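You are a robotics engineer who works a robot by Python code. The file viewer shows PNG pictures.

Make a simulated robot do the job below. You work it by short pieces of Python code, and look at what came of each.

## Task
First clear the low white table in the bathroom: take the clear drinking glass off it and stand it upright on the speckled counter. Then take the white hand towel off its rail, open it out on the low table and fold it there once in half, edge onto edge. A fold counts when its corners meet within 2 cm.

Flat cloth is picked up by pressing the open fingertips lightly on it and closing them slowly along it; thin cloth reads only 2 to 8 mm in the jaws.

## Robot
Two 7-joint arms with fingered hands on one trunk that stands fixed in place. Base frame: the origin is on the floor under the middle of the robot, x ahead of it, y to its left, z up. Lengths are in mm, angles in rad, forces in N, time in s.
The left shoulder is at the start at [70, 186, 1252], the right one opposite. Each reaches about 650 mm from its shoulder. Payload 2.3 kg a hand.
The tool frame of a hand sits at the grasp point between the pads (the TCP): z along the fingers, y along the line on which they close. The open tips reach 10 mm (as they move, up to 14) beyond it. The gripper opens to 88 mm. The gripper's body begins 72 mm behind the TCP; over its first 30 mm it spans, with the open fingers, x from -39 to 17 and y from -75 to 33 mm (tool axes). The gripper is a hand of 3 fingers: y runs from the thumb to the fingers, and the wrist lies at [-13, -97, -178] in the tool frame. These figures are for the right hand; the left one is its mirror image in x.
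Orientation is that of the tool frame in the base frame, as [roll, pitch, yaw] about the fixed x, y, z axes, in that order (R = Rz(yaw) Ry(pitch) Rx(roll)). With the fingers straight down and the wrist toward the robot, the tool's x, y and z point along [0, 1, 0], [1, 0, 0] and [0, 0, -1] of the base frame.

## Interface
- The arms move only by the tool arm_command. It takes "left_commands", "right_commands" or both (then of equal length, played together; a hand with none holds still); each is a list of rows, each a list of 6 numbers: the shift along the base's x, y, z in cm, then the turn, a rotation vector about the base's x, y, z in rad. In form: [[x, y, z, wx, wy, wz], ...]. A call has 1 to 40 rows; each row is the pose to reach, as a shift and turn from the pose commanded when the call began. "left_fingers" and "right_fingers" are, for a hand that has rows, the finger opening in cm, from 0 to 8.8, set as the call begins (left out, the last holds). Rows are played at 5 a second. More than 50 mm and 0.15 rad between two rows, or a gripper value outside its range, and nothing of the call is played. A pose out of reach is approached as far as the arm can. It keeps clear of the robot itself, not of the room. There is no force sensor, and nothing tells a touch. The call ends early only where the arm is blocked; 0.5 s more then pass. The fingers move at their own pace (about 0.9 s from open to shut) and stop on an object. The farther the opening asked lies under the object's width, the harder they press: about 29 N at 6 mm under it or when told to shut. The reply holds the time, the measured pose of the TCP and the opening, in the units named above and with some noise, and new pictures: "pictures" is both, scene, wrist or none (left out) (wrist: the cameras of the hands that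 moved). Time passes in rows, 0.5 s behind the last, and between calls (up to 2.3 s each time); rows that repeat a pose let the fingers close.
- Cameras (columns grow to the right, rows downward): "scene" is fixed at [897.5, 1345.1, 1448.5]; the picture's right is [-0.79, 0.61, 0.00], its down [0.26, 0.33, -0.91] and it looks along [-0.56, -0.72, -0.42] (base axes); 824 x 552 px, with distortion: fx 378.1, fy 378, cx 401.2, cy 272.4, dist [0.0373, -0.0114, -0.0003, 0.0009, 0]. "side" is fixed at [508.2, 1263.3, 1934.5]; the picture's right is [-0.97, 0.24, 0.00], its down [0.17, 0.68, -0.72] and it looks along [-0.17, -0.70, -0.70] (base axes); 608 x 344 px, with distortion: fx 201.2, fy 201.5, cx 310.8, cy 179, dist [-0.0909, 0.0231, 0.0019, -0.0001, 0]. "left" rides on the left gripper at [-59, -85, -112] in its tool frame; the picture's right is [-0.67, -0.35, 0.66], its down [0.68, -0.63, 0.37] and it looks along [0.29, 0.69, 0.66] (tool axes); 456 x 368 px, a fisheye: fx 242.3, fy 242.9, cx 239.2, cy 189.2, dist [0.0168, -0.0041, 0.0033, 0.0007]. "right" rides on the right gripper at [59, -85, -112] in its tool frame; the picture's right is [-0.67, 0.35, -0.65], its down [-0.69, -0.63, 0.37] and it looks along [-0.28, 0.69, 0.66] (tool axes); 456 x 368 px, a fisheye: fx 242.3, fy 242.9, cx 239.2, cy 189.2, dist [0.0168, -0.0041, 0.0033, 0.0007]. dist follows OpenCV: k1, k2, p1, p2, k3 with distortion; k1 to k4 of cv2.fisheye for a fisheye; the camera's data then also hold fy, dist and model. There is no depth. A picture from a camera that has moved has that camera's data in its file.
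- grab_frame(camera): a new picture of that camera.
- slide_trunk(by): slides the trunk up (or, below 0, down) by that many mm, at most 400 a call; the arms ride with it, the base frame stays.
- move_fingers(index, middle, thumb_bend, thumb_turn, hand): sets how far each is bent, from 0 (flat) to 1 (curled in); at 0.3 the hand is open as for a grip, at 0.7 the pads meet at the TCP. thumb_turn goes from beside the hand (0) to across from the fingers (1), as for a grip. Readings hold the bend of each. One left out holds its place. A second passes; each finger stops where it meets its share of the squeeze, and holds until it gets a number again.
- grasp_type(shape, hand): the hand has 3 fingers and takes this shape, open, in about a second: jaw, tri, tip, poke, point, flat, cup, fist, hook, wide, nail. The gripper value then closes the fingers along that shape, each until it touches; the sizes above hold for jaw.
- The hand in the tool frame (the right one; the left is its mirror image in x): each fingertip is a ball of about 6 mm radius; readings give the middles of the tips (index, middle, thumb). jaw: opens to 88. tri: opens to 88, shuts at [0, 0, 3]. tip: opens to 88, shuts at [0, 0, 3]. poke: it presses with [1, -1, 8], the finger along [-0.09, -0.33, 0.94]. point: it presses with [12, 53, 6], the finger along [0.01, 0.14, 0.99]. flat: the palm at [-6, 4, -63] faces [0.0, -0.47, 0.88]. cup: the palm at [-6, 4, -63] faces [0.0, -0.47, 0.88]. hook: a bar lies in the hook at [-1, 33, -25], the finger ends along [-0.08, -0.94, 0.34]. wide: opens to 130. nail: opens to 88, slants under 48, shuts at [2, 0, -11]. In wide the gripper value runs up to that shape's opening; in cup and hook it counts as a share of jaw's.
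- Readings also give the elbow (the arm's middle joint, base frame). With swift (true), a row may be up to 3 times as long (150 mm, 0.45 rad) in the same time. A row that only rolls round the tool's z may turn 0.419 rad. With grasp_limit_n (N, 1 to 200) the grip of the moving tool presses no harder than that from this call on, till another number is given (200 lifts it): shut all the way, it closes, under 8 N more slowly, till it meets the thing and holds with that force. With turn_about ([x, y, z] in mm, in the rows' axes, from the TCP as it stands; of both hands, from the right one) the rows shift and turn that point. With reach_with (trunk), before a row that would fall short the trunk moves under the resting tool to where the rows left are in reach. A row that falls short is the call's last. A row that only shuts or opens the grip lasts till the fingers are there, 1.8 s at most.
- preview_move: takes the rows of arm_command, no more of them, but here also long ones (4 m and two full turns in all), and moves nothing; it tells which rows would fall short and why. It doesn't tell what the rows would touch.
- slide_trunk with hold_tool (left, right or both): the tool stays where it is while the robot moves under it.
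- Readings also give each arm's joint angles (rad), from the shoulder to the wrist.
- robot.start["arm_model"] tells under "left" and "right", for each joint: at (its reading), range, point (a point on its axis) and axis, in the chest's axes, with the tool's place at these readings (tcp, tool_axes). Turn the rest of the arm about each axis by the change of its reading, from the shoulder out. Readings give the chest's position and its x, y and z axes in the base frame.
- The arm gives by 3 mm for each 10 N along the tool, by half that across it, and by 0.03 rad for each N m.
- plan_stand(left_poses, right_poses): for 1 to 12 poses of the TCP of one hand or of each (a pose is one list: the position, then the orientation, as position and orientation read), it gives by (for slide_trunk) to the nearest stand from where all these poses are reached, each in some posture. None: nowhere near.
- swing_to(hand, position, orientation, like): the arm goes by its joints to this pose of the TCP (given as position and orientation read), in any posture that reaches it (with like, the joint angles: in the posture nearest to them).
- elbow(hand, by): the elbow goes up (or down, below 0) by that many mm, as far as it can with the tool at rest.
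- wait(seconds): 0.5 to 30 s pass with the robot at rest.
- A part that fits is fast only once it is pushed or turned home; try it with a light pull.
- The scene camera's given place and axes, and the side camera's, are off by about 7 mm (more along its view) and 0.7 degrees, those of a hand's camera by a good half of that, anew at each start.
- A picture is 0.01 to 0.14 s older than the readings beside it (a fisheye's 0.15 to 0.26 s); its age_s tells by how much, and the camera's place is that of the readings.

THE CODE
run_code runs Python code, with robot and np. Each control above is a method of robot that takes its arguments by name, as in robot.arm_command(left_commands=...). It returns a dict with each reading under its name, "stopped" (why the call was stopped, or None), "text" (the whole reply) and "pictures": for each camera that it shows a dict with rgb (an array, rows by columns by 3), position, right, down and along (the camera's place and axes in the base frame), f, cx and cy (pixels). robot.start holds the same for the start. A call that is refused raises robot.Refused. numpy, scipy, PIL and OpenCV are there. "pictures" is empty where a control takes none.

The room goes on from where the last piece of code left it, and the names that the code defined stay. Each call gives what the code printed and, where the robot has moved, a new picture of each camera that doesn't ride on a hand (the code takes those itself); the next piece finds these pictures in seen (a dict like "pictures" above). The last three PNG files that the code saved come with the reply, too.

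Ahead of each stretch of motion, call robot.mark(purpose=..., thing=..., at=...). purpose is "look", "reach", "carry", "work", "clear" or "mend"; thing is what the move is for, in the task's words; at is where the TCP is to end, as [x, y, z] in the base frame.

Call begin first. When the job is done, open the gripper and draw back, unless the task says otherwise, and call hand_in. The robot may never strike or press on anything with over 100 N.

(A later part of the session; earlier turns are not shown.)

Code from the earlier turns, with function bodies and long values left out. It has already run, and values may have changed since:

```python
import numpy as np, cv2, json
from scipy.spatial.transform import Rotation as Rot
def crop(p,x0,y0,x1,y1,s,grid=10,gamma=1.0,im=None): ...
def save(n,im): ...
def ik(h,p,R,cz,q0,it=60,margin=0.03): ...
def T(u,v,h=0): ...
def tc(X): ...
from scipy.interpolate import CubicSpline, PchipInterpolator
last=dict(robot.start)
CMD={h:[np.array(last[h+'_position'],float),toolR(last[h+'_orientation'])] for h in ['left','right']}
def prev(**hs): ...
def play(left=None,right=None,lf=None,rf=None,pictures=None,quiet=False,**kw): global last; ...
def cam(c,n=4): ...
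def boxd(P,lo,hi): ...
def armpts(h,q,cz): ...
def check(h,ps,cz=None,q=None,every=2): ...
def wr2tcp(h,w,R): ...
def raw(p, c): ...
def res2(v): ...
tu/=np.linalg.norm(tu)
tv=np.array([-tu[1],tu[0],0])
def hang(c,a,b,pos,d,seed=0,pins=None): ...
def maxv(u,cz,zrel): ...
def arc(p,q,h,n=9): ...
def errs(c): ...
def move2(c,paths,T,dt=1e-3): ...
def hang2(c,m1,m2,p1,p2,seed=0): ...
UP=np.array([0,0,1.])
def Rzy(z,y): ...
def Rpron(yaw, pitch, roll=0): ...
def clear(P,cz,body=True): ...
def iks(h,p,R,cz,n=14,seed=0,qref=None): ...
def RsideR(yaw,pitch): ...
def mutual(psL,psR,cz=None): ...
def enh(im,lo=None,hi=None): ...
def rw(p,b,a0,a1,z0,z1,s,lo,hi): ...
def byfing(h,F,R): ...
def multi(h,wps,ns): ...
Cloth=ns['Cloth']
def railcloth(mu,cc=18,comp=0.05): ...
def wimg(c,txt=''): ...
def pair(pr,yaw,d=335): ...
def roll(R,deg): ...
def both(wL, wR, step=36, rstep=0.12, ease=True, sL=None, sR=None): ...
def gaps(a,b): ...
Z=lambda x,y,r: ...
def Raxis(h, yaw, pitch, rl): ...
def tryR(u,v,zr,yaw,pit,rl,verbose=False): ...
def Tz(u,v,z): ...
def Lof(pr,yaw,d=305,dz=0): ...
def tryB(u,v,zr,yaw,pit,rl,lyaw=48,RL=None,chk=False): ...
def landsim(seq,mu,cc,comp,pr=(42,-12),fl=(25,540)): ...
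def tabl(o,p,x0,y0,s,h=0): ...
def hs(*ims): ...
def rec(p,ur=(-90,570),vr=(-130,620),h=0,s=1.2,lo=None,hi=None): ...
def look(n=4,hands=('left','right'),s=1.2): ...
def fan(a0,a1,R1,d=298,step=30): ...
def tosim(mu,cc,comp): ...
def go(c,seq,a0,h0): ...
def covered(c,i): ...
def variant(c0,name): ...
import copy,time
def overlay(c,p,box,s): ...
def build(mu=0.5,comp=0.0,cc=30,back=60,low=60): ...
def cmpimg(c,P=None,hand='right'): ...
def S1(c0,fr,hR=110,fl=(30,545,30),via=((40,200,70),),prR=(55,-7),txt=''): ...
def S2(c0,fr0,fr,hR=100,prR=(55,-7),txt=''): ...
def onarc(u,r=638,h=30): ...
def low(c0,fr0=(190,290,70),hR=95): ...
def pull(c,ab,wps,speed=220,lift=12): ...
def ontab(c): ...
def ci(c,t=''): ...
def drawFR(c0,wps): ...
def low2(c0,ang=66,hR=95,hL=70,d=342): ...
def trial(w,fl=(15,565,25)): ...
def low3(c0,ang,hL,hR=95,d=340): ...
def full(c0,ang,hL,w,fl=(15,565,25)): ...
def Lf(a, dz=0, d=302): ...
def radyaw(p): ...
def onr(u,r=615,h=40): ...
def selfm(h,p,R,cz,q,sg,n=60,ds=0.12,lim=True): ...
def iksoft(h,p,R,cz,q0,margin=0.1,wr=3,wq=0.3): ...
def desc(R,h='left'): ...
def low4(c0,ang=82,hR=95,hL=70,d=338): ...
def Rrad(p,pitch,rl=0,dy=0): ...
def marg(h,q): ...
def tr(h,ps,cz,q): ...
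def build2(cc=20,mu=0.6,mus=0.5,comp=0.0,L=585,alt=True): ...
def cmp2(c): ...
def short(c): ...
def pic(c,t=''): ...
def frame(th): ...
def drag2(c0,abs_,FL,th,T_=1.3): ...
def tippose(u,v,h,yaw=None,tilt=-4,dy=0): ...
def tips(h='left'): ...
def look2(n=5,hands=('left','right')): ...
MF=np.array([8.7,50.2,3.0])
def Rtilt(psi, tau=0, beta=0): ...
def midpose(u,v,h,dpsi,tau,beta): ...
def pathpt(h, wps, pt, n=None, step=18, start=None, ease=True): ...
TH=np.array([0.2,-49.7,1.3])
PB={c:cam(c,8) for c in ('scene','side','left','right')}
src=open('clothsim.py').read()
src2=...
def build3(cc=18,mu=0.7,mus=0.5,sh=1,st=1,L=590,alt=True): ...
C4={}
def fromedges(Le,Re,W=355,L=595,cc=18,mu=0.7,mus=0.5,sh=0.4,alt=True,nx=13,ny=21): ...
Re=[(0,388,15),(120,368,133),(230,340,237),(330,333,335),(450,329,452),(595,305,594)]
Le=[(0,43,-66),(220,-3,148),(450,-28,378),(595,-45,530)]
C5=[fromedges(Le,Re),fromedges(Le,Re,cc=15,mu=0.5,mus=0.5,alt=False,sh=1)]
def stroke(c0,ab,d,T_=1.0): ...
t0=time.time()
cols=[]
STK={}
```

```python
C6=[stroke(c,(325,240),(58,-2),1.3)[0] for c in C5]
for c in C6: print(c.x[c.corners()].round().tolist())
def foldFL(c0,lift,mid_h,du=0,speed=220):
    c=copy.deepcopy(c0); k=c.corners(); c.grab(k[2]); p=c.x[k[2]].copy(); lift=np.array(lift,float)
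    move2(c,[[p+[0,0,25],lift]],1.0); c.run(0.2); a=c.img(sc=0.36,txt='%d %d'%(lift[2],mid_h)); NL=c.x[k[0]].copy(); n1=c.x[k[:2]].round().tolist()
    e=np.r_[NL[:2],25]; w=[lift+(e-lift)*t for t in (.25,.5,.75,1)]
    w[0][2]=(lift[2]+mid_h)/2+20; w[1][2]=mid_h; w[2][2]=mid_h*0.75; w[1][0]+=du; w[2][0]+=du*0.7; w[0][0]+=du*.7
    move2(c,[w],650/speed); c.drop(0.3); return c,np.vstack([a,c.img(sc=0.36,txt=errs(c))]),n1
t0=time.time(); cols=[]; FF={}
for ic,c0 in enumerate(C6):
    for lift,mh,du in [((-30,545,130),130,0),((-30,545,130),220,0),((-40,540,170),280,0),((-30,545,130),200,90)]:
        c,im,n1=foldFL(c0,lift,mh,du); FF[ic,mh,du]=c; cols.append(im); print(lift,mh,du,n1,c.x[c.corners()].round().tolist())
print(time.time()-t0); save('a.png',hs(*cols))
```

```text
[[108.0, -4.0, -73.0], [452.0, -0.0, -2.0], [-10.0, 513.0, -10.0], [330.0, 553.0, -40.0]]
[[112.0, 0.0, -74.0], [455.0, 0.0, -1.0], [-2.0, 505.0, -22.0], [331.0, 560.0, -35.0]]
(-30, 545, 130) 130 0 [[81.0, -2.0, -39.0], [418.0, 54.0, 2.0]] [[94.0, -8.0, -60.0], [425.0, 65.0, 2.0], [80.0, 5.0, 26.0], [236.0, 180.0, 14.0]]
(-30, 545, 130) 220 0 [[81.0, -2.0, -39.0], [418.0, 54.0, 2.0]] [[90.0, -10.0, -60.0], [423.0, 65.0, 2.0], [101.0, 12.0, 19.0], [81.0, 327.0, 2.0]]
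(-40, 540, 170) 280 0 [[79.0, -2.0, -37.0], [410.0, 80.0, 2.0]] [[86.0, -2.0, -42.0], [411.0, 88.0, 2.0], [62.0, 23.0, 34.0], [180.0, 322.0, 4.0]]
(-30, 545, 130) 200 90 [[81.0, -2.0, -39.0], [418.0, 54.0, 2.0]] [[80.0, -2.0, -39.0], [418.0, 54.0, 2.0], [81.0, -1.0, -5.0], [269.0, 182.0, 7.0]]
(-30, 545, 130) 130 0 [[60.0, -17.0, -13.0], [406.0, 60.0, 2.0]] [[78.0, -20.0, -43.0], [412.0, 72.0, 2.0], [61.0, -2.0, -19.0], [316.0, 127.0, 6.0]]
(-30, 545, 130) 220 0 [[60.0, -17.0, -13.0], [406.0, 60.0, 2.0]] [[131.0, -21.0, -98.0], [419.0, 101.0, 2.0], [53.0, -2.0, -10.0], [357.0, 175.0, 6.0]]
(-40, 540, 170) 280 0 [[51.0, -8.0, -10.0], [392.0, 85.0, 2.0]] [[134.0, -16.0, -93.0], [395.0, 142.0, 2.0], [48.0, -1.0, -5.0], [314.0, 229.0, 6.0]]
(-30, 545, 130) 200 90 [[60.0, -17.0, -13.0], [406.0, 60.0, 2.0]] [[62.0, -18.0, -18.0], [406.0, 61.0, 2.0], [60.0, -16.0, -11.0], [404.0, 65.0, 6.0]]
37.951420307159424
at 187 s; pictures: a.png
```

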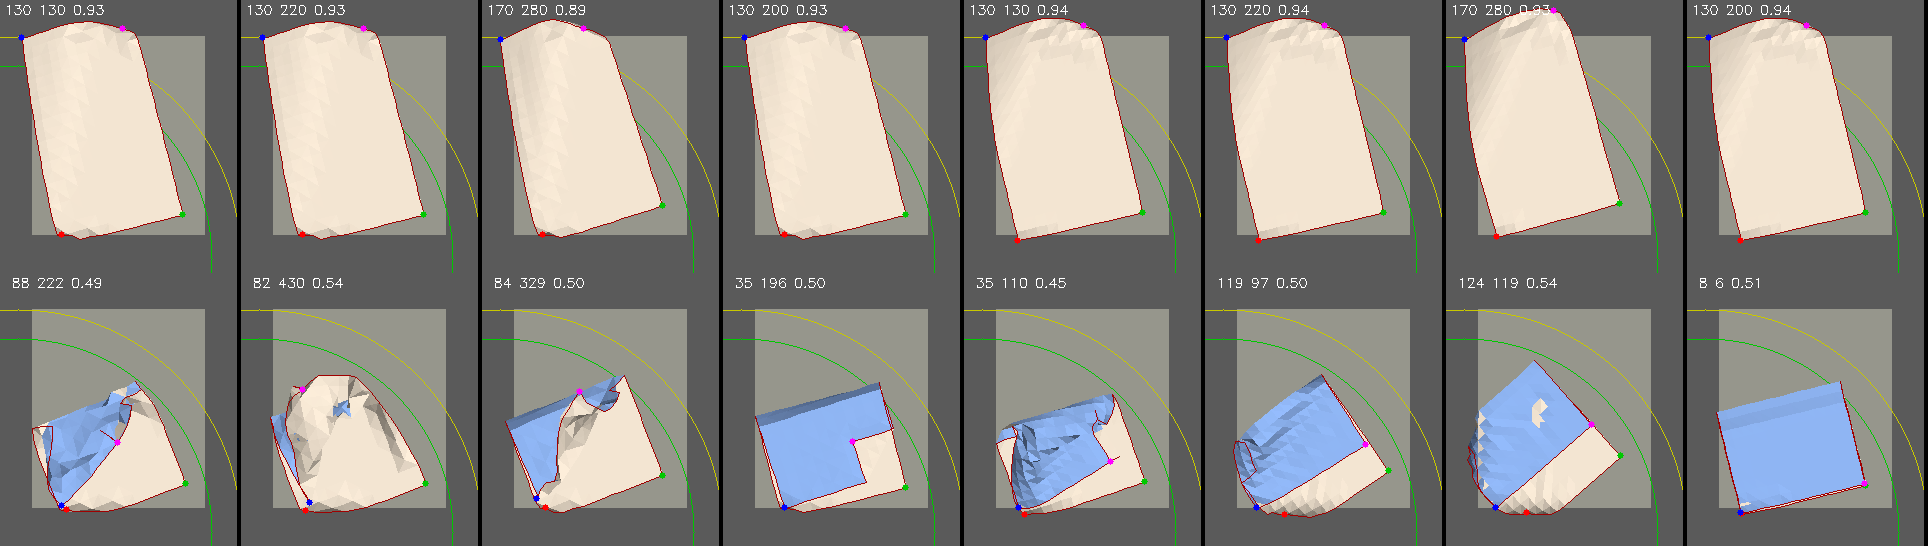

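```python
Re2=[(0,448,-2),(300,394,292),(595,341,583)]; Le2=[(0,99,-66),(300,45,228),(595,-8,519)]
t0=time.time()
C7=[fromedges(Le2,Re2),fromedges(Le2,Re2,cc=15,mu=0.5,mus=0.5,alt=False,sh=1),fromedges(Le2,Re2,cc=16,mu=0.7,mus=0.5,alt=False,sh=0.5,nx=17,ny=28)]
print(time.time()-t0); LF={}; cols=[]
for ic,c0 in enumerate(C7):
    row=[]
    for lift in [(0,555,100),(25,555,100),(10,555,150),(40,552,150)]:
        c=copy.deepcopy(c0); k=c.corners(); c.grab(k[2]); p=c.x[k[2]].copy(); move2(c,[[p+[0,3,25],lift]],1.0); c.run(0.2); LF[ic,lift]=c
        print(ic,lift,c.x[k].round().tolist()); row.append(c.img(sc=0.4,txt=str(lift)))
    cols.append(hs(*row))
print(time.time()-t0); save('a.png',np.vstack(cols))
```

```text
2.984696865081787
0 (0, 555, 100) [[70.0, -2.0, -35.0], [417.0, 24.0, 2.0], [-0.0, 555.0, 100.0], [310.0, 565.0, -63.0]]
0 (25, 555, 100) [[77.0, -2.0, -40.0], [421.0, 7.0, 2.0], [25.0, 555.0, 100.0], [339.0, 556.0, -52.0]]
0 (10, 555, 150) [[54.0, -4.0, -18.0], [404.0, 41.0, 2.0], [10.0, 555.0, 150.0], [279.0, 570.0, -69.0]]
0 (40, 552, 150) [[71.0, -2.0, -35.0], [419.0, 13.0, 2.0], [40.0, 552.0, 150.0], [324.0, 558.0, -52.0]]
1 (0, 555, 100) [[57.0, -13.0, -23.0], [409.0, 25.0, 2.0], [-0.0, 555.0, 100.0], [311.0, 576.0, -64.0]]
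1 (25, 555, 100) [[59.0, -4.0, -30.0], [412.0, 7.0, 2.0], [25.0, 555.0, 100.0], [344.0, 567.0, -49.0]]
1 (10, 555, 150) [[47.0, -7.0, -11.0], [398.0, 42.0, 2.0], [10.0, 555.0, 150.0], [284.0, 580.0, -67.0]]
1 (40, 552, 150) [[50.0, -9.0, -16.0], [403.0, 21.0, 2.0], [40.0, 552.0, 150.0], [320.0, 572.0, -61.0]]
2 (0, 555, 100) [[68.0, -11.0, -33.0], [419.0, 20.0, 2.0], [-0.0, 555.0, 100.0], [320.0, 576.0, -53.0]]
2 (25, 555, 100) [[70.0, -7.0, -38.0], [422.0, 5.0, 1.0], [25.0, 555.0, 100.0], [348.0, 573.0, -45.0]]
2 (10, 555, 150) [[58.0, -10.0, -16.0], [409.0, 36.0, 2.0], [10.0, 555.0, 150.0], [294.0, 592.0, -57.0]]
2 (40, 552, 150) [[64.0, -11.0, -26.0], [416.0, 14.0, 2.0], [40.0, 552.0, 150.0], [333.0, 580.0, -46.0]]
15.542641162872314
at 187 s; pictures: a.png
```

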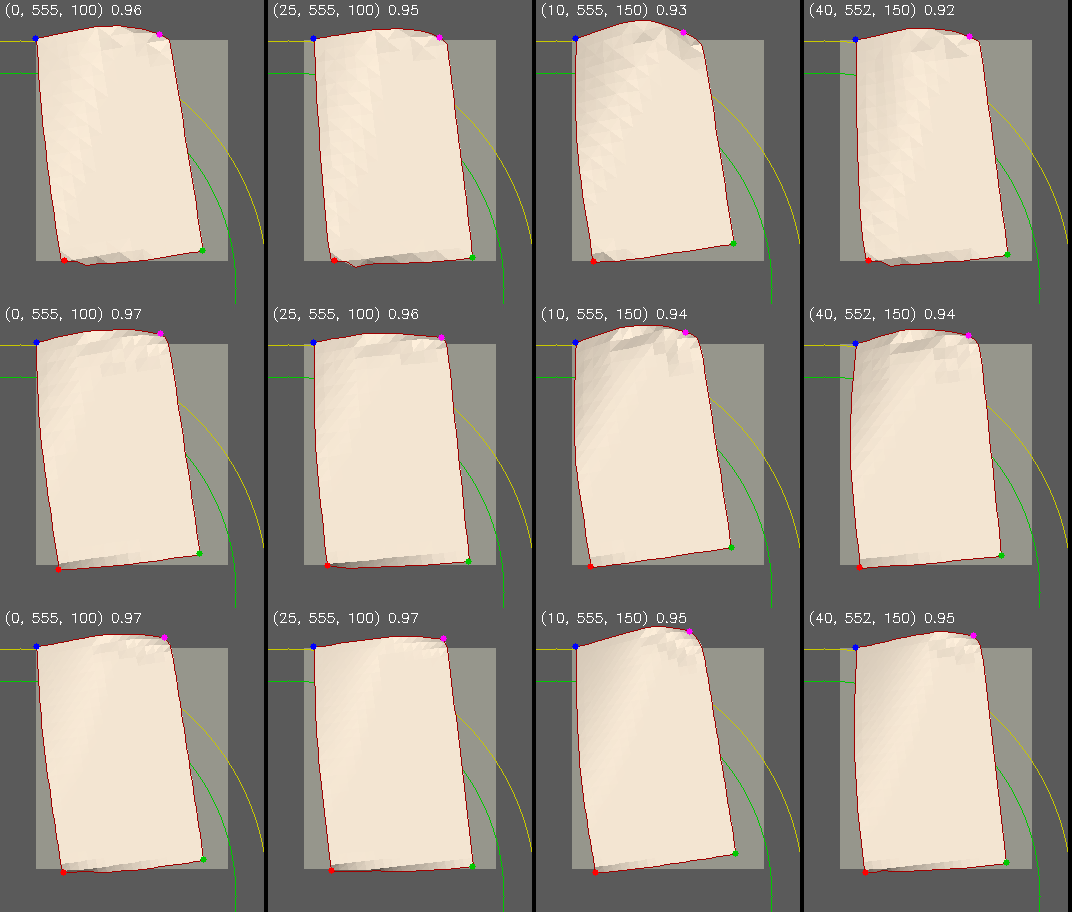

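```python
def fold2(c0,du,h,speed=200,bmid=330):
    c=copy.deepcopy(c0); k=c.corners(); p=c.x[k[2]].copy(); NL=c.x[k[0]].copy(); NL[1]=max(NL[1],-15); ea,eb=frame(98)
    M=lambda a,b,z: np.r_[NL[:2]+a*ea+b*eb,z]
    w=[M(du*0.6+20,480,(150+h)/2),M(du+10,bmid,h),M(du*0.7,150,h*0.8),M(du*0.15,35,45),M(0,0,22)]
    move2(c,[w[:2]],330/speed); a=c.img(sc=0.3,txt='%d %d'%(du,h)); move2(c,[w[2:]],380/speed); c.drop(0.3)
    im=c.img(sc=0.3,txt=errs(c)); cv2.putText(im,str(covered(c,k[3])),(4,28),0,0.42,(255,255,0),1); return c,np.vstack([a,im])
t0=time.time(); F2={}; rowsim=[]
for ic in (0,1):
    row=[]
    for du in (60,130,200):
        for h in (60,120,190):
            c,im=fold2(LF[ic,(10,555,150)],du,h); F2[ic,du,h]=c; row.append(im)
    rowsim.append(hs(*row))
print(time.time()-t0); save('a.png',np.vstack(rowsim))
```

```text
72.94290971755981
at 187 s; pictures: a.png
```

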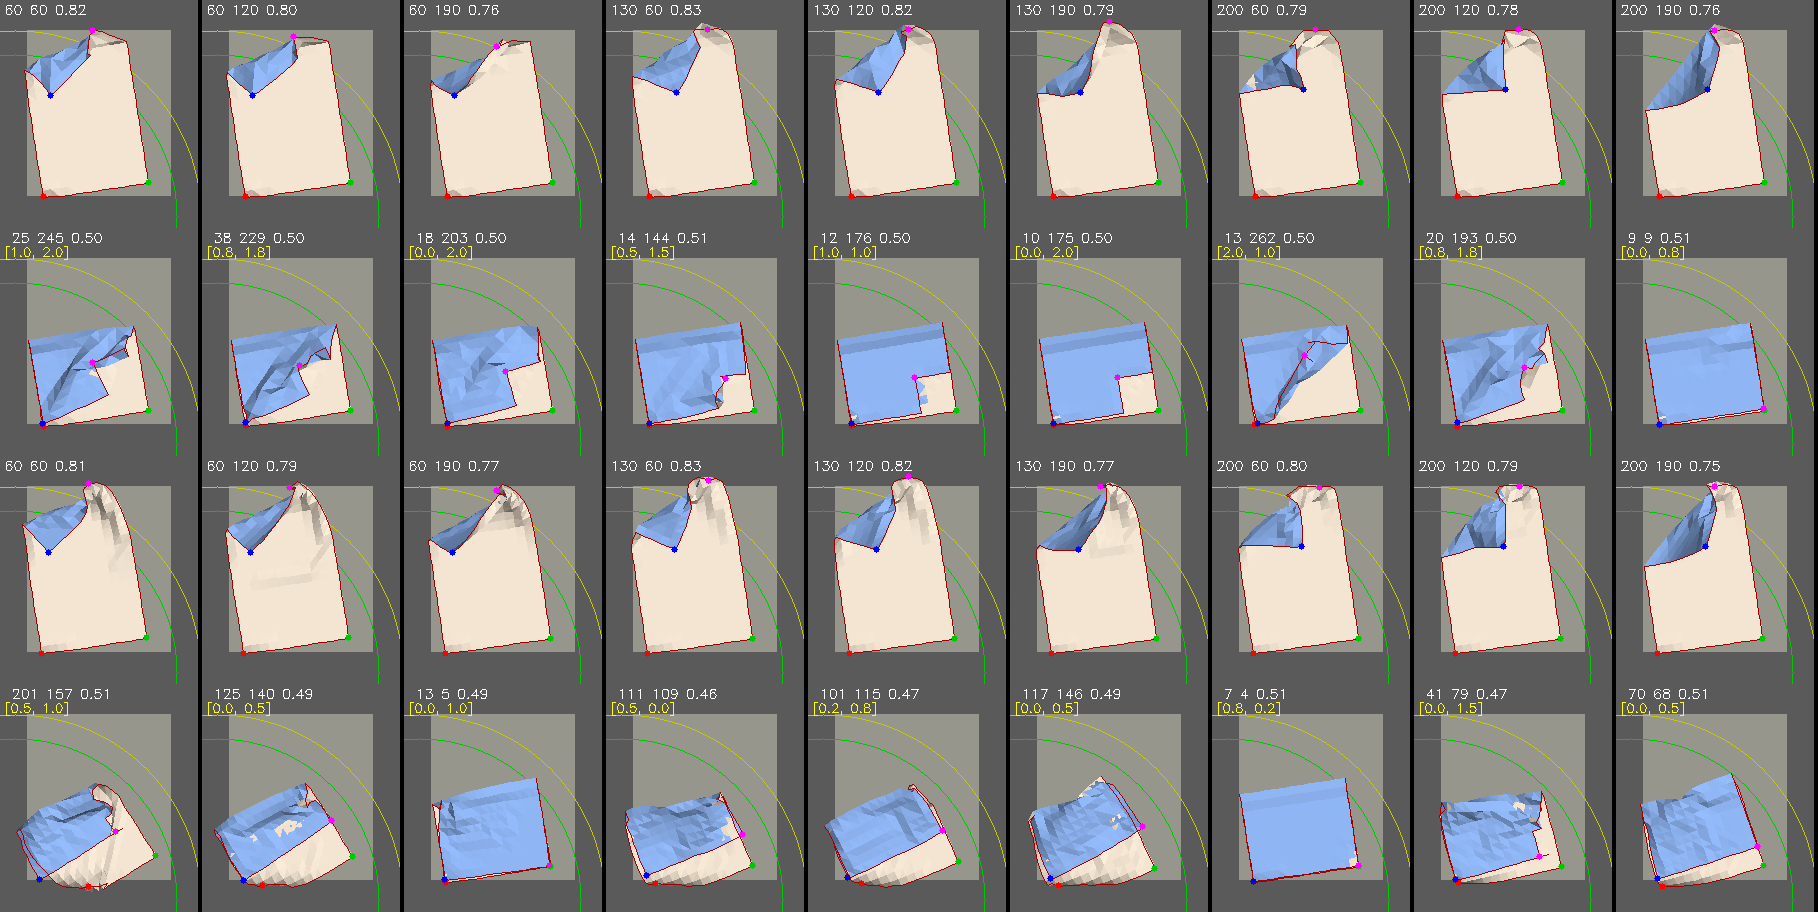

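```python
t0=time.time(); row=[]
for du in (60,130,200):
    for h in (120,190,250):
        c,im=fold2(LF[2,(10,555,150)],du,h); F2[2,du,h]=c; row.append(im)
print(time.time()-t0); save('a.png',hs(*row))
```

```text
42.916255235672
at 187 s; pictures: a.png
```

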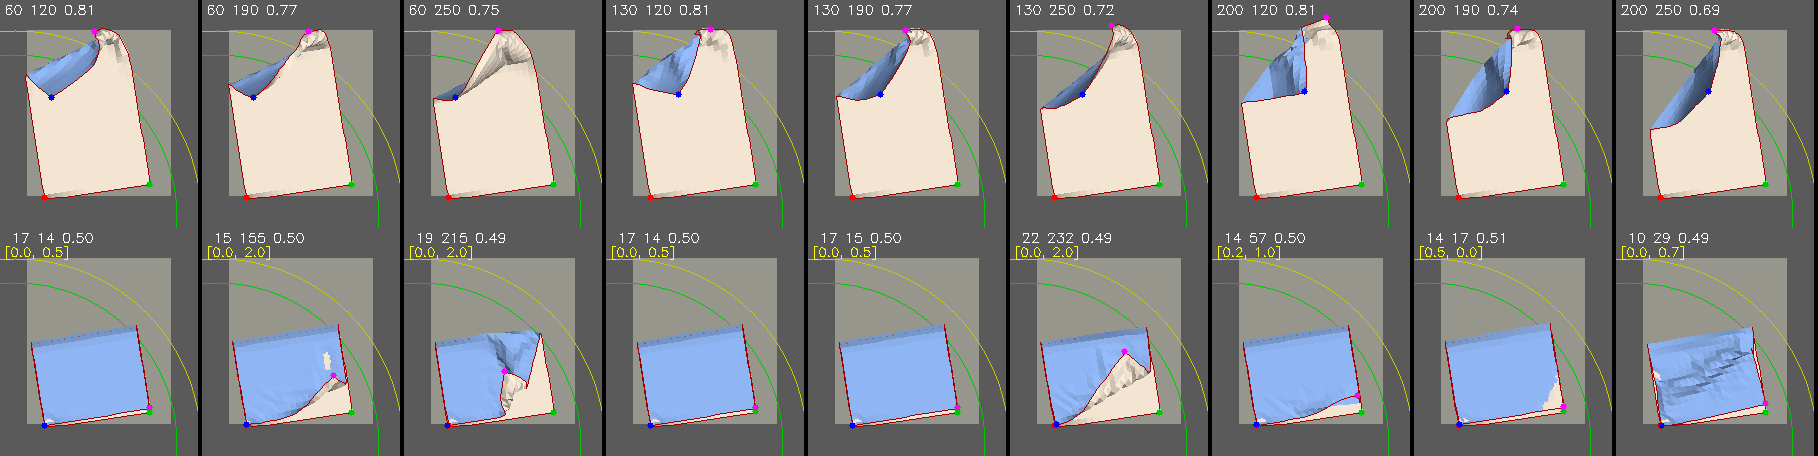

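```python
st=tuple(CMD['left'])
A1=midpose(237,445,30,24,20,2.5); A2=midpose(292,305,38,14,4,4); A3=midpose(299,280,8.3,12,2,4); B=midpose(354,273,8.3,14,4,4)
ps1=pathpt('left',[A1,A2,A3],MF,step=30); ps2=pathpt('left',[B],MF,n=6,start=A3)
for p,R in (ps1+ps2): print(tc(p+R@MF).round(0),tc(p+R@TH)[2].round(0),end=' | ')
print(); check('left',ps1+ps2,every=5); r=prev(left=ps1+ps2)
if 'every row is in reach' in r['text']:
    robot.mark(purpose='work',thing='white hand towel',at=B[0].round().tolist())
    play(left=ps1+ps2); print(tc(tips()).round(1).tolist()); PB=look2(3)
```

```text
[236. 447.  22.] 31.0 | [240. 440.  31.] 40.0 | [244. 429.  33.] 41.0 | [250. 416.  35.] 43.0 | [256. 400.  36.] 44.0 | [263. 383.  37.] 44.0 | [270. 365.  37.] 45.0 | [277. 347.  38.] 46.0 | [284. 329.  38.] 46.0 | [290. 312.  38.] 47.0 | [295. 297.  33.] 42.0 | [298. 285.  16.] 25.0 | [299. 280.   8.] 17.0 | [305. 279.   8.] 17.0 | [317. 278.   8.] 17.0 | [329. 276.   8.] 17.0 | [341. 275.   8.] 17.0 | [350. 274.   8.] 18.0 | [354. 273.   8.] 18.0 | 
1 [ 32. 731. 478.] [1.65, 1.91, 1.01, 0.49, -1.35, -0.67, 0.88] e 0 0.00 elb [ 14. 408. 686.] clear 16 (0)
6 [ 83. 688. 492.] [1.15, 2.04, 1.39, 1.06, -1.59, -0.7, 1.17] e 0 0.00 elb [ -8. 400. 733.] clear 29 (0)
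11 [148. 631. 488.] [0.98, 2.05, 1.61, 1.41, -1.8, -0.84, 1.31] e 0 0.00 elb [  0. 400. 751.] clear 24 (0)
16 [184. 633. 463.] [0.98, 1.9, 1.59, 1.3, -1.82, -0.8, 1.29] e 0 0.00 elb [ 27. 410. 733.] clear -0 (0)
19 [205. 644. 463.] [1.0, 1.81, 1.62, 1.16, -1.78, -0.81, 1.19] e 0 0.00 elb [ 45. 414. 721.] clear -0 (0)
min clear -1
every row is in reach
left fingertips at the last pose, as now bent (base frame): [[211.0, 693.0, 458.0], [197.0, 694.0, 456.0], [206.0, 594.0, 465.0]]
left p [205.3 643.7 464.9] err [ 0.5 -0.4  1.5] rot err 0.015 w 80.4 q [1.023, 1.827, 1.632, 1.194, -1.82, -0.829, 1.223] elbow [35.2, 414.7, 718.5]
t 193.7 chest [0.6, 0.7, 700.6] stopped None
[[365.0, 264.5, 12.0], [353.1, 273.0, 9.6], [304.6, 185.6, 18.3]]
at 201 s; pictures: scene, side, a.png, b.png
```

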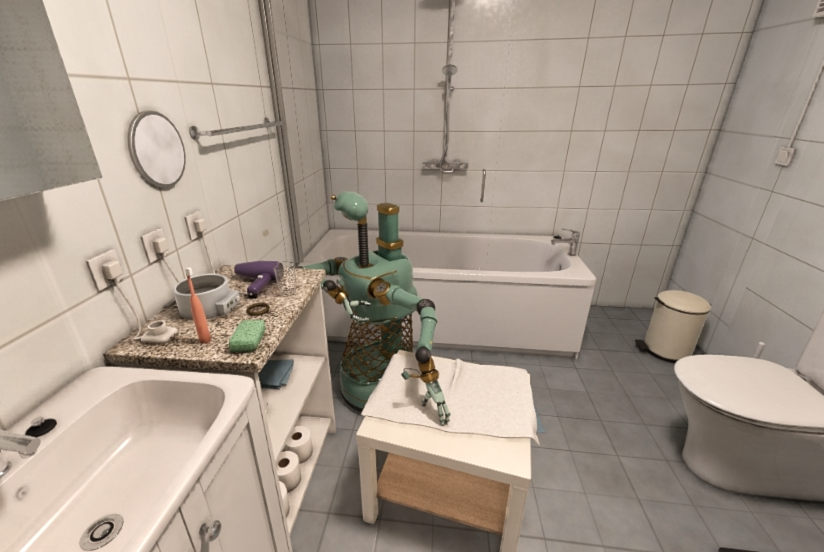

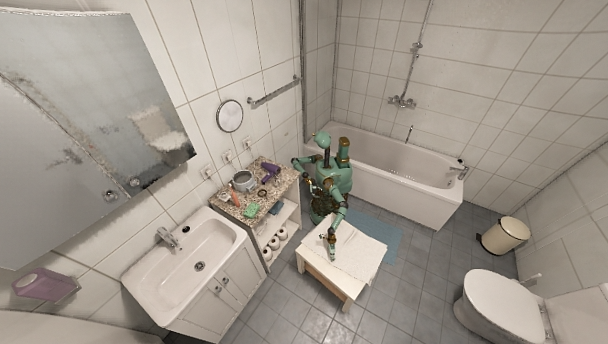

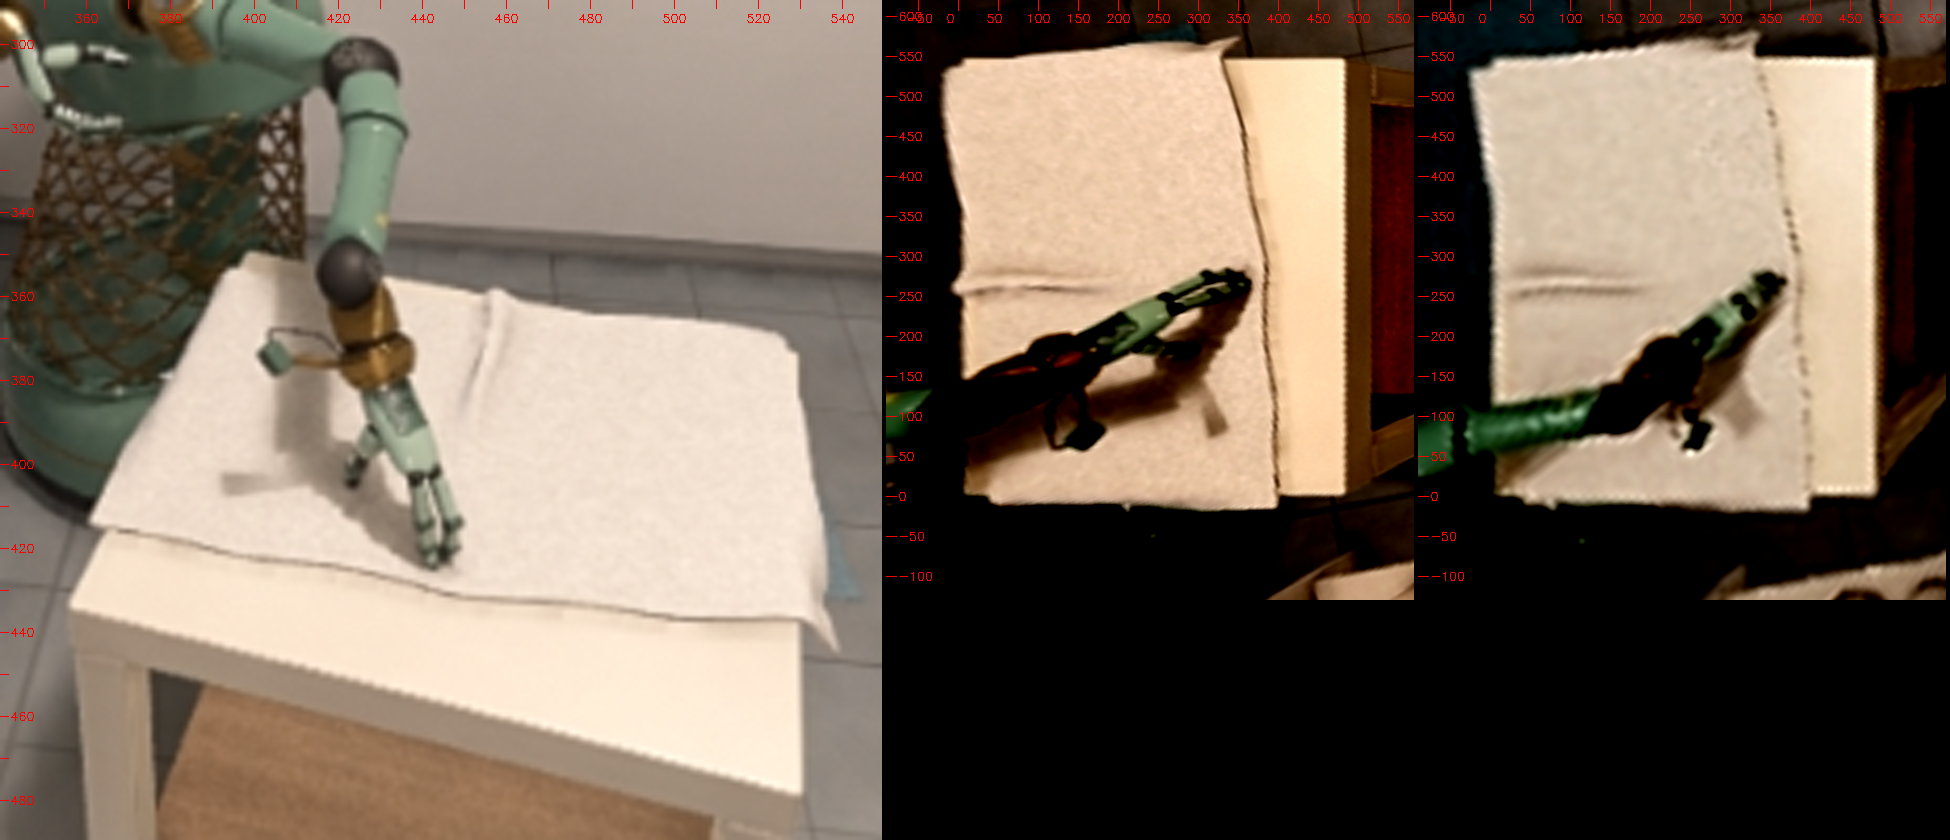

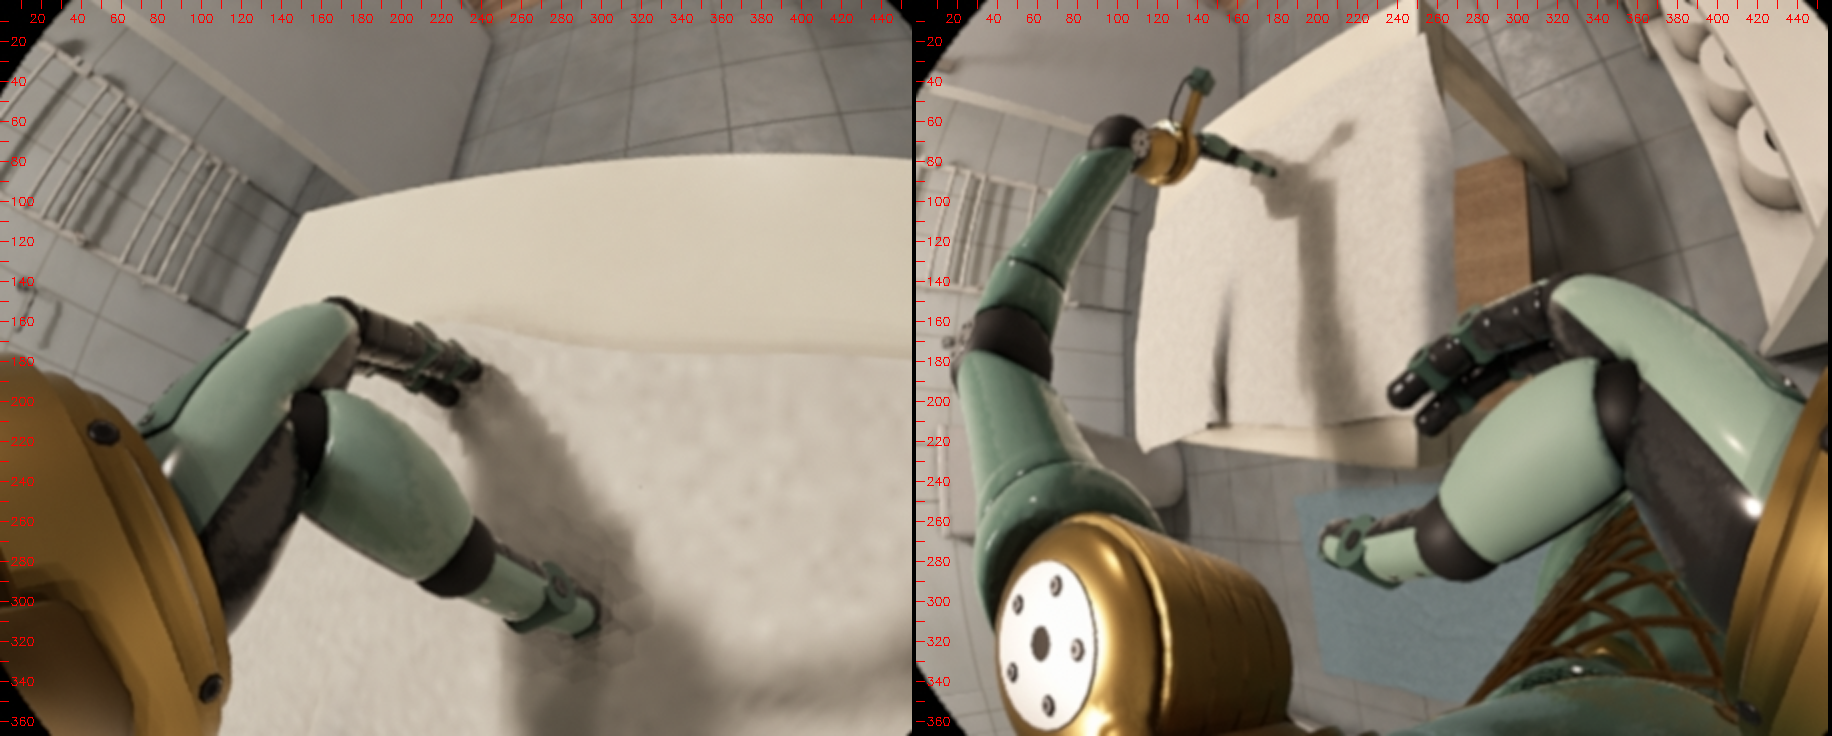

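```python
A1=midpose(355,262,26,14,4,4); A2=midpose(360,105,30,20,2,4); A3=midpose(361,80,8.3,20,2,4); B=midpose(405,84,8.3,20,2,4)
ps1=pathpt('left',[A1,A2,A3],MF,step=36); ps2=pathpt('left',[B],MF,n=5,start=A3)
for p,R in (ps1+ps2): print(tc(p+R@MF).round(0),tc(p+R@TH)[2].round(0),end=' | ')
print(); check('left',ps1+ps2,every=5); r=prev(left=ps1+ps2)
if 'every row is in reach' in r['text']:
    robot.mark(purpose='work',thing='white hand towel',at=B[0].round().tolist())
    play(left=ps1+ps2); print(tc(tips()).round(1).tolist()); PB=look2(3)
```

```text
[355. 266.  23.] 32.0 | [356. 235.  28.] 37.0 | [357. 203.  29.] 38.0 | [358. 170.  30.] 39.0 | [359. 138.  30.] 39.0 | [360. 106.  30.] 39.0 | [361.  87.  17.] 26.0 | [361.  80.   8.] 17.0 | [367.  81.   8.] 17.0 | [379.  82.   8.] 17.0 | [392.  83.   8.] 17.0 | [401.  84.   8.] 17.0 | [405.  84.   8.] 17.0 | 
1 [209. 639. 478.] [1.03, 1.84, 1.68, 1.22, -1.81, -0.88, 1.19] e 0 0.00 elb [ 38. 412. 723.] clear 14 (0)
6 [295. 509. 485.] [1.02, 1.77, 1.88, 1.79, -2.12, -1.25, 1.59] e 0 0.00 elb [ 54. 415. 719.] clear 21 (0)
11 [330. 509. 463.] [1.01, 1.61, 1.87, 1.64, -2.16, -1.2, 1.53] e 0 0.00 elb [ 85. 415. 700.] clear -1 (0)
13 [340. 517. 463.] [1.02, 1.56, 1.89, 1.55, -2.15, -1.19, 1.47] e 0 0.00 elb [ 94. 415. 695.] clear -1 (0)
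min clear -1
every row is in reach
left fingertips at the last pose, as now bent (base frame): [[360.0, 564.0, 457.0], [346.0, 567.0, 456.0], [328.0, 469.0, 465.0]]
left p [340.2 516.1 463.6] err [-0.3 -1.2  0.5] rot err 0.017 w 79.9 q [1.087, 1.571, 1.831, 1.574, -2.175, -1.21, 1.492] elbow [92.2, 413.2, 690.7]
t 206.7 chest [0.8, 0.4, 700.7] stopped None
[[412.4, 72.6, 10.6], [402.4, 83.7, 9.2], [332.7, 13.2, 17.0]]
at 213 s; pictures: scene, side, a.png, b.png
```

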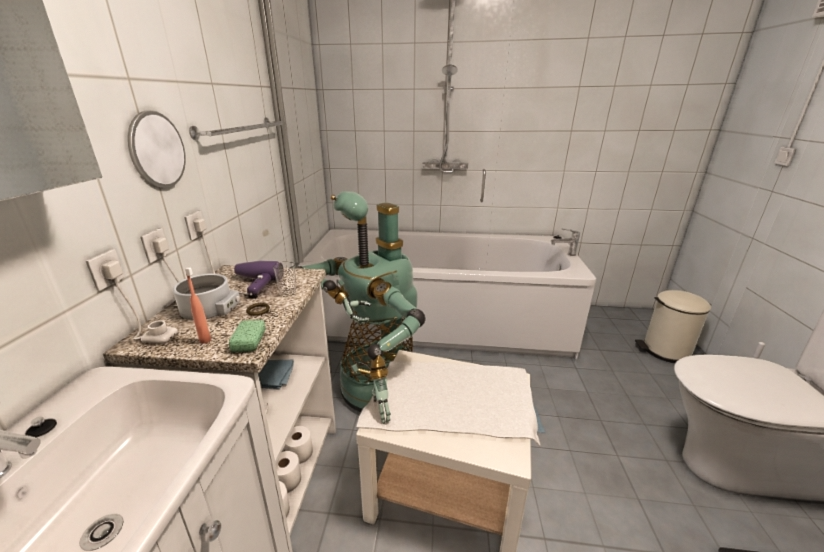

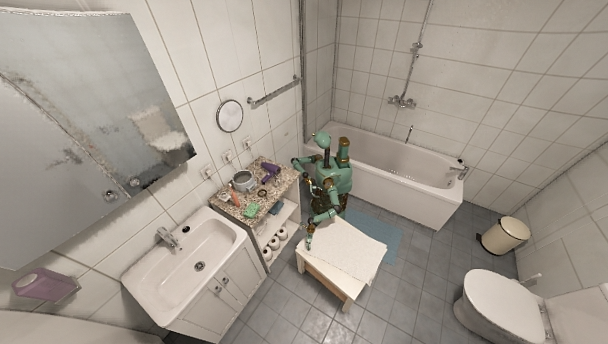

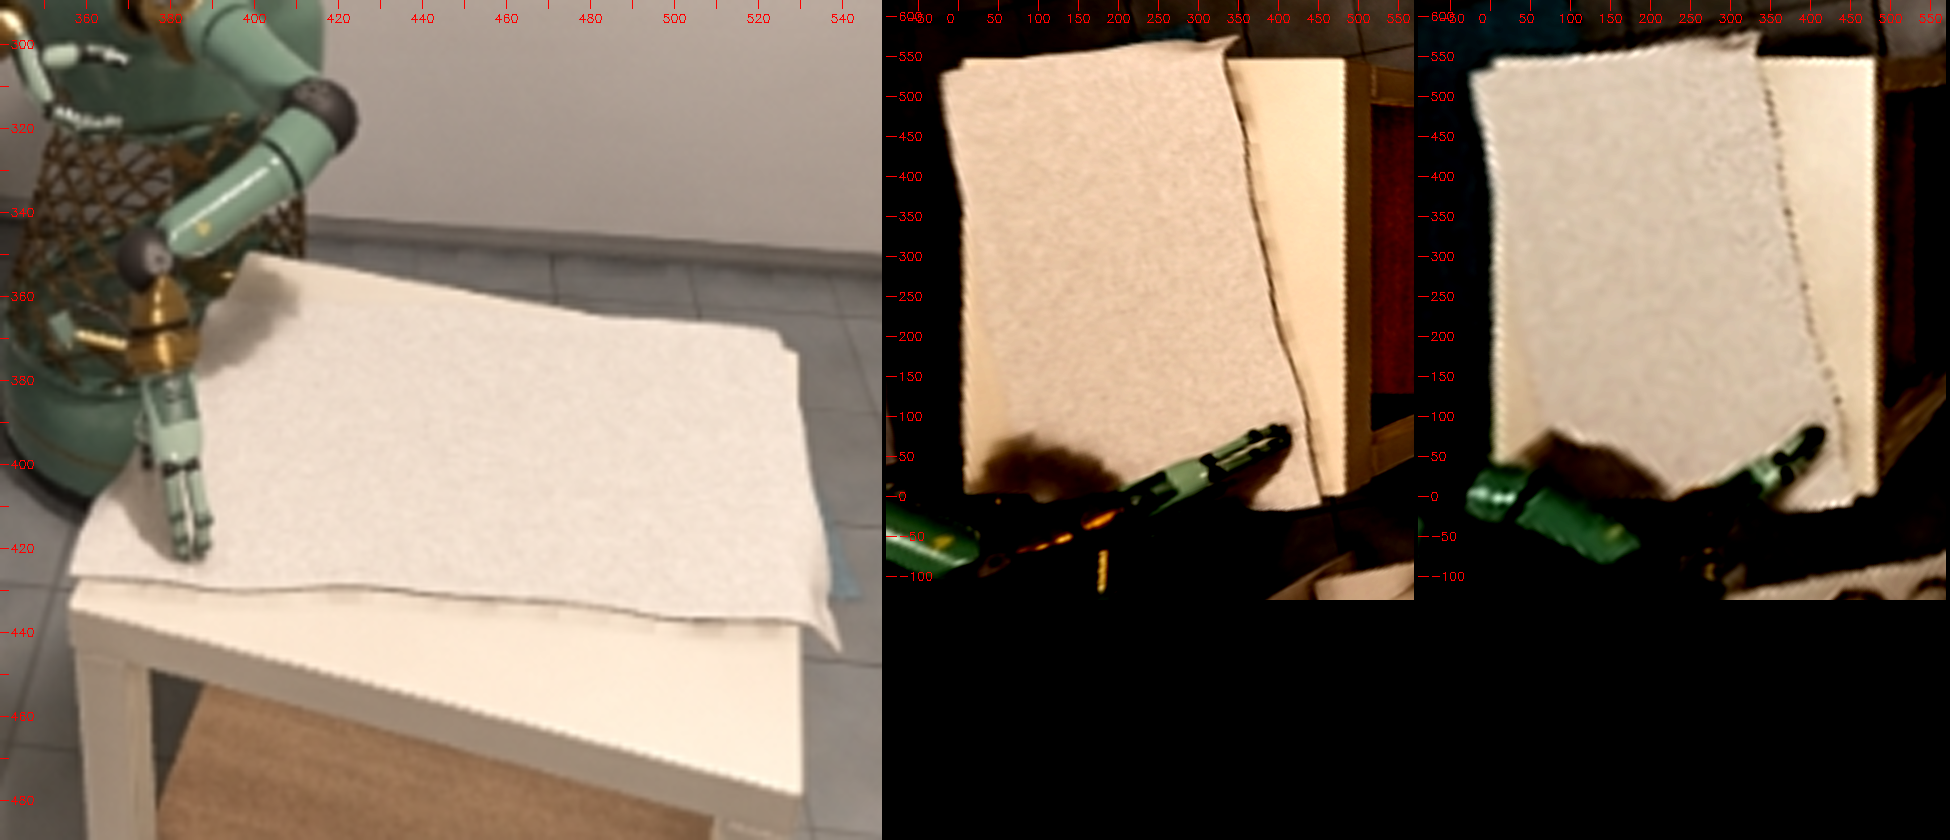

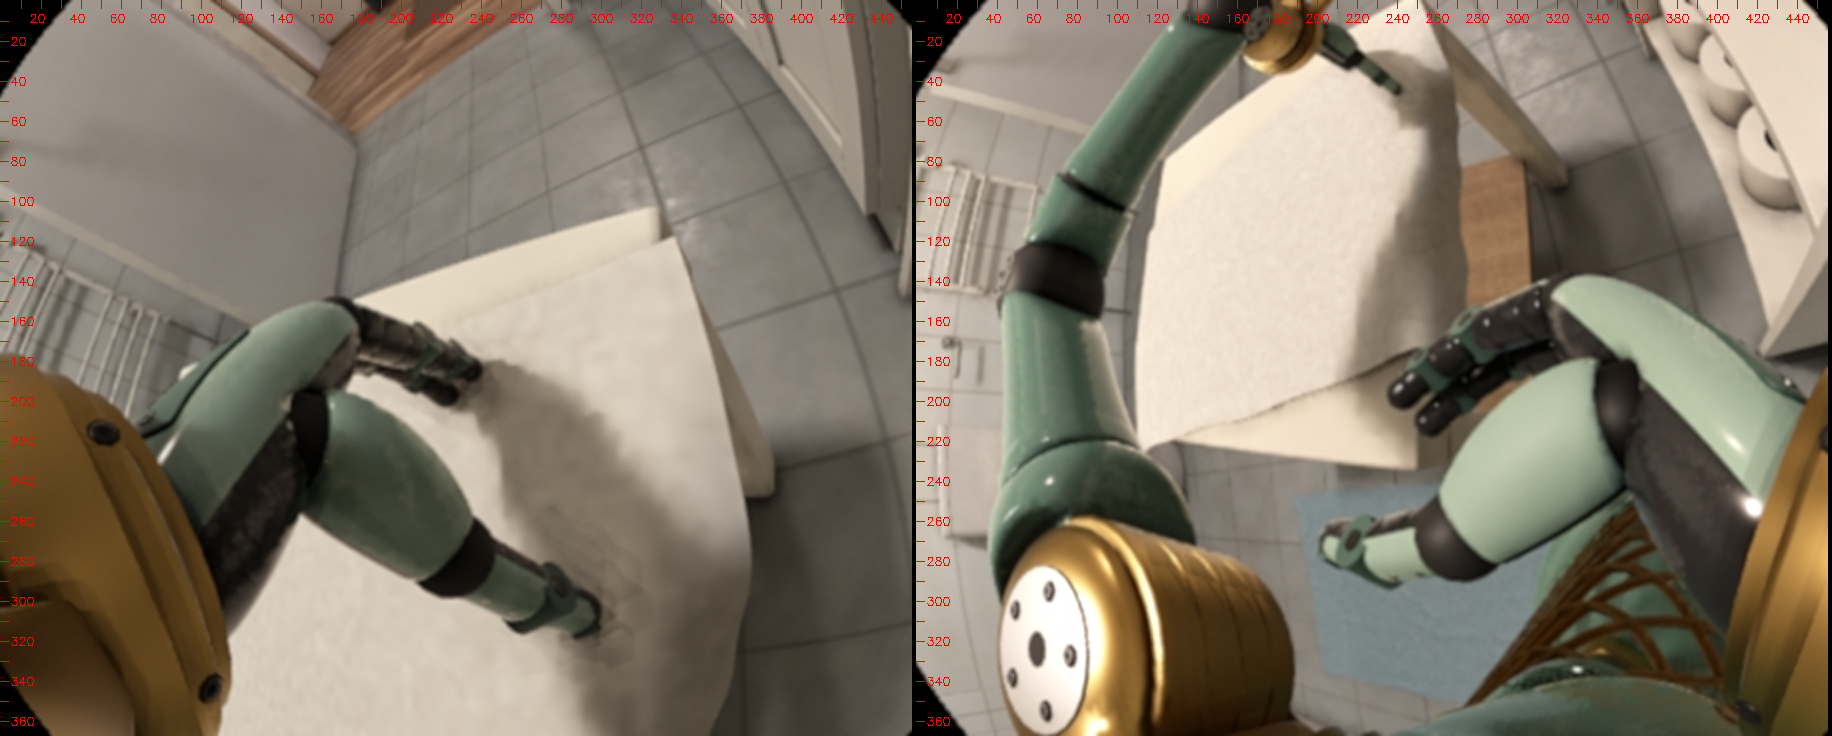

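```python
PB={c:cam(c,6) for c in ('scene','side','right')}
save('a.png',hs(crop(PB['scene'],500,355,545,390,14),crop(PB['side'],365,232,395,258,19),crop(PB['right'],100,200,140,240,12)))
def vec(R): 
    t=np.c_[tu,tv,UP].T@R; return ' '.join('%s(%.0f,%.0f)'%(n,np.degrees(np.arctan2(t[1,i],t[0,i])),np.degrees(np.arcsin(t[2,i]))) for i,n in enumerate('xyz'))
def bis(R,bh=-35):
    y=R[:,1]; ax=np.cross(-UP,y); rot=Rot.from_rotvec(ax/np.linalg.norm(ax)*np.arccos(-y[2])); b=rot.apply(tu*np.cos(np.radians(bh))+tv*np.sin(np.radians(bh))); return R.T@b
cz=last['chest position'][2]; ql=np.array(last['left_joint angles'])
BODY=np.array([[39,-20,-72],[39,20,-72],[39,-20,-102],[39,20,-102],[25,33,-72],[39,-75,-102],[24,35,-40]])
for yw in (70,82):
  for pt in (25,35):
    for rl in (110,130,150):
        R=Raxis('left',yw+34.7,pt,rl); p=T(-6,507,16); b=bis(R); B_=tc(p+BODY@R.T); cl=boxd(B_,[0,0,-50],[479,548,0]).min()
        q,e,a=ik('left',p,R,cz,[1.8,2.1,0.9,0.6,-1.0,-0.5,2.0]); 
        w=p+R@[13,-97,-178]; print(yw,pt,rl,vec(R),'bis %.0f'%np.degrees(np.arctan2(b[0],b[2])),'body %.0f'%cl,'wrist d %.0f'%np.linalg.norm(w-[70,186,cz]),q.round(2).tolist(),'%.0f'%e)
```

```text
70 25 110 x(-76,-56) y(140,-28) z(40,-17) bis 66 body 42 wrist d 435 [1.73, 2.4, 0.41, 0.57, -1.59, 0.1, 2.71] 0
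70 25 130 x(-52,-43) y(144,-46) z(45,-8) bis 77 body 31 wrist d 435 [1.87, 2.54, 0.96, 0.57, -1.18, -0.14, 2.02] 0
70 25 150 x(-38,-27) y(146,-63) z(52,-2) bis 87 body 24 wrist d 435 [1.87, 2.54, 0.96, 0.57, -0.9, -0.17, 2.08] 0
70 35 110 x(-83,-48) y(145,-31) z(39,-25) bis 60 body 49 wrist d 441 [1.85, 2.42, 0.96, 0.36, -1.12, -0.37, 1.62] 0
70 35 130 x(-59,-37) y(154,-47) z(44,-17) bis 73 body 39 wrist d 441 [1.85, 2.42, 0.97, 0.36, -1.04, -0.42, 1.89] 0
70 35 150 x(-43,-23) y(166,-64) z(52,-11) bis 85 body 29 wrist d 441 [1.85, 2.42, 0.98, 0.35, -0.95, -0.46, 2.14] 0
82 25 110 x(-64,-56) y(152,-28) z(52,-17) bis 78 body 27 wrist d 425 [1.62, 2.02, -0.41, 0.76, -0.23, 0.23, 2.43] 0
82 25 130 x(-40,-43) y(156,-46) z(57,-8) bis 89 body 17 wrist d 425 [1.58, 2.09, -0.19, 0.76, -0.34, 0.2, 2.69] 0
82 25 150 x(-26,-27) y(158,-63) z(64,-2) bis 99 body 14 wrist d 425 [1.57, 2.18, 0.05, 0.76, -0.4, 0.17, 2.85] 0
82 35 110 x(-71,-48) y(157,-31) z(51,-25) bis 72 body 36 wrist d 432 [1.56, 2.24, 0.3, 0.63, -1.12, -0.17, 2.65] 0
82 35 130 x(-47,-37) y(166,-47) z(56,-17) bis 85 body 30 wrist d 432 [1.57, 2.27, 0.37, 0.63, -0.98, -0.2, 2.77] 0
82 35 150 x(-31,-23) y(178,-64) z(64,-11) bis 97 body 15 wrist d 432 [1.58, 2.28, 0.42, 0.63, -0.8, -0.21, 2.9] 0
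at 225 s; pictures: a.png
```

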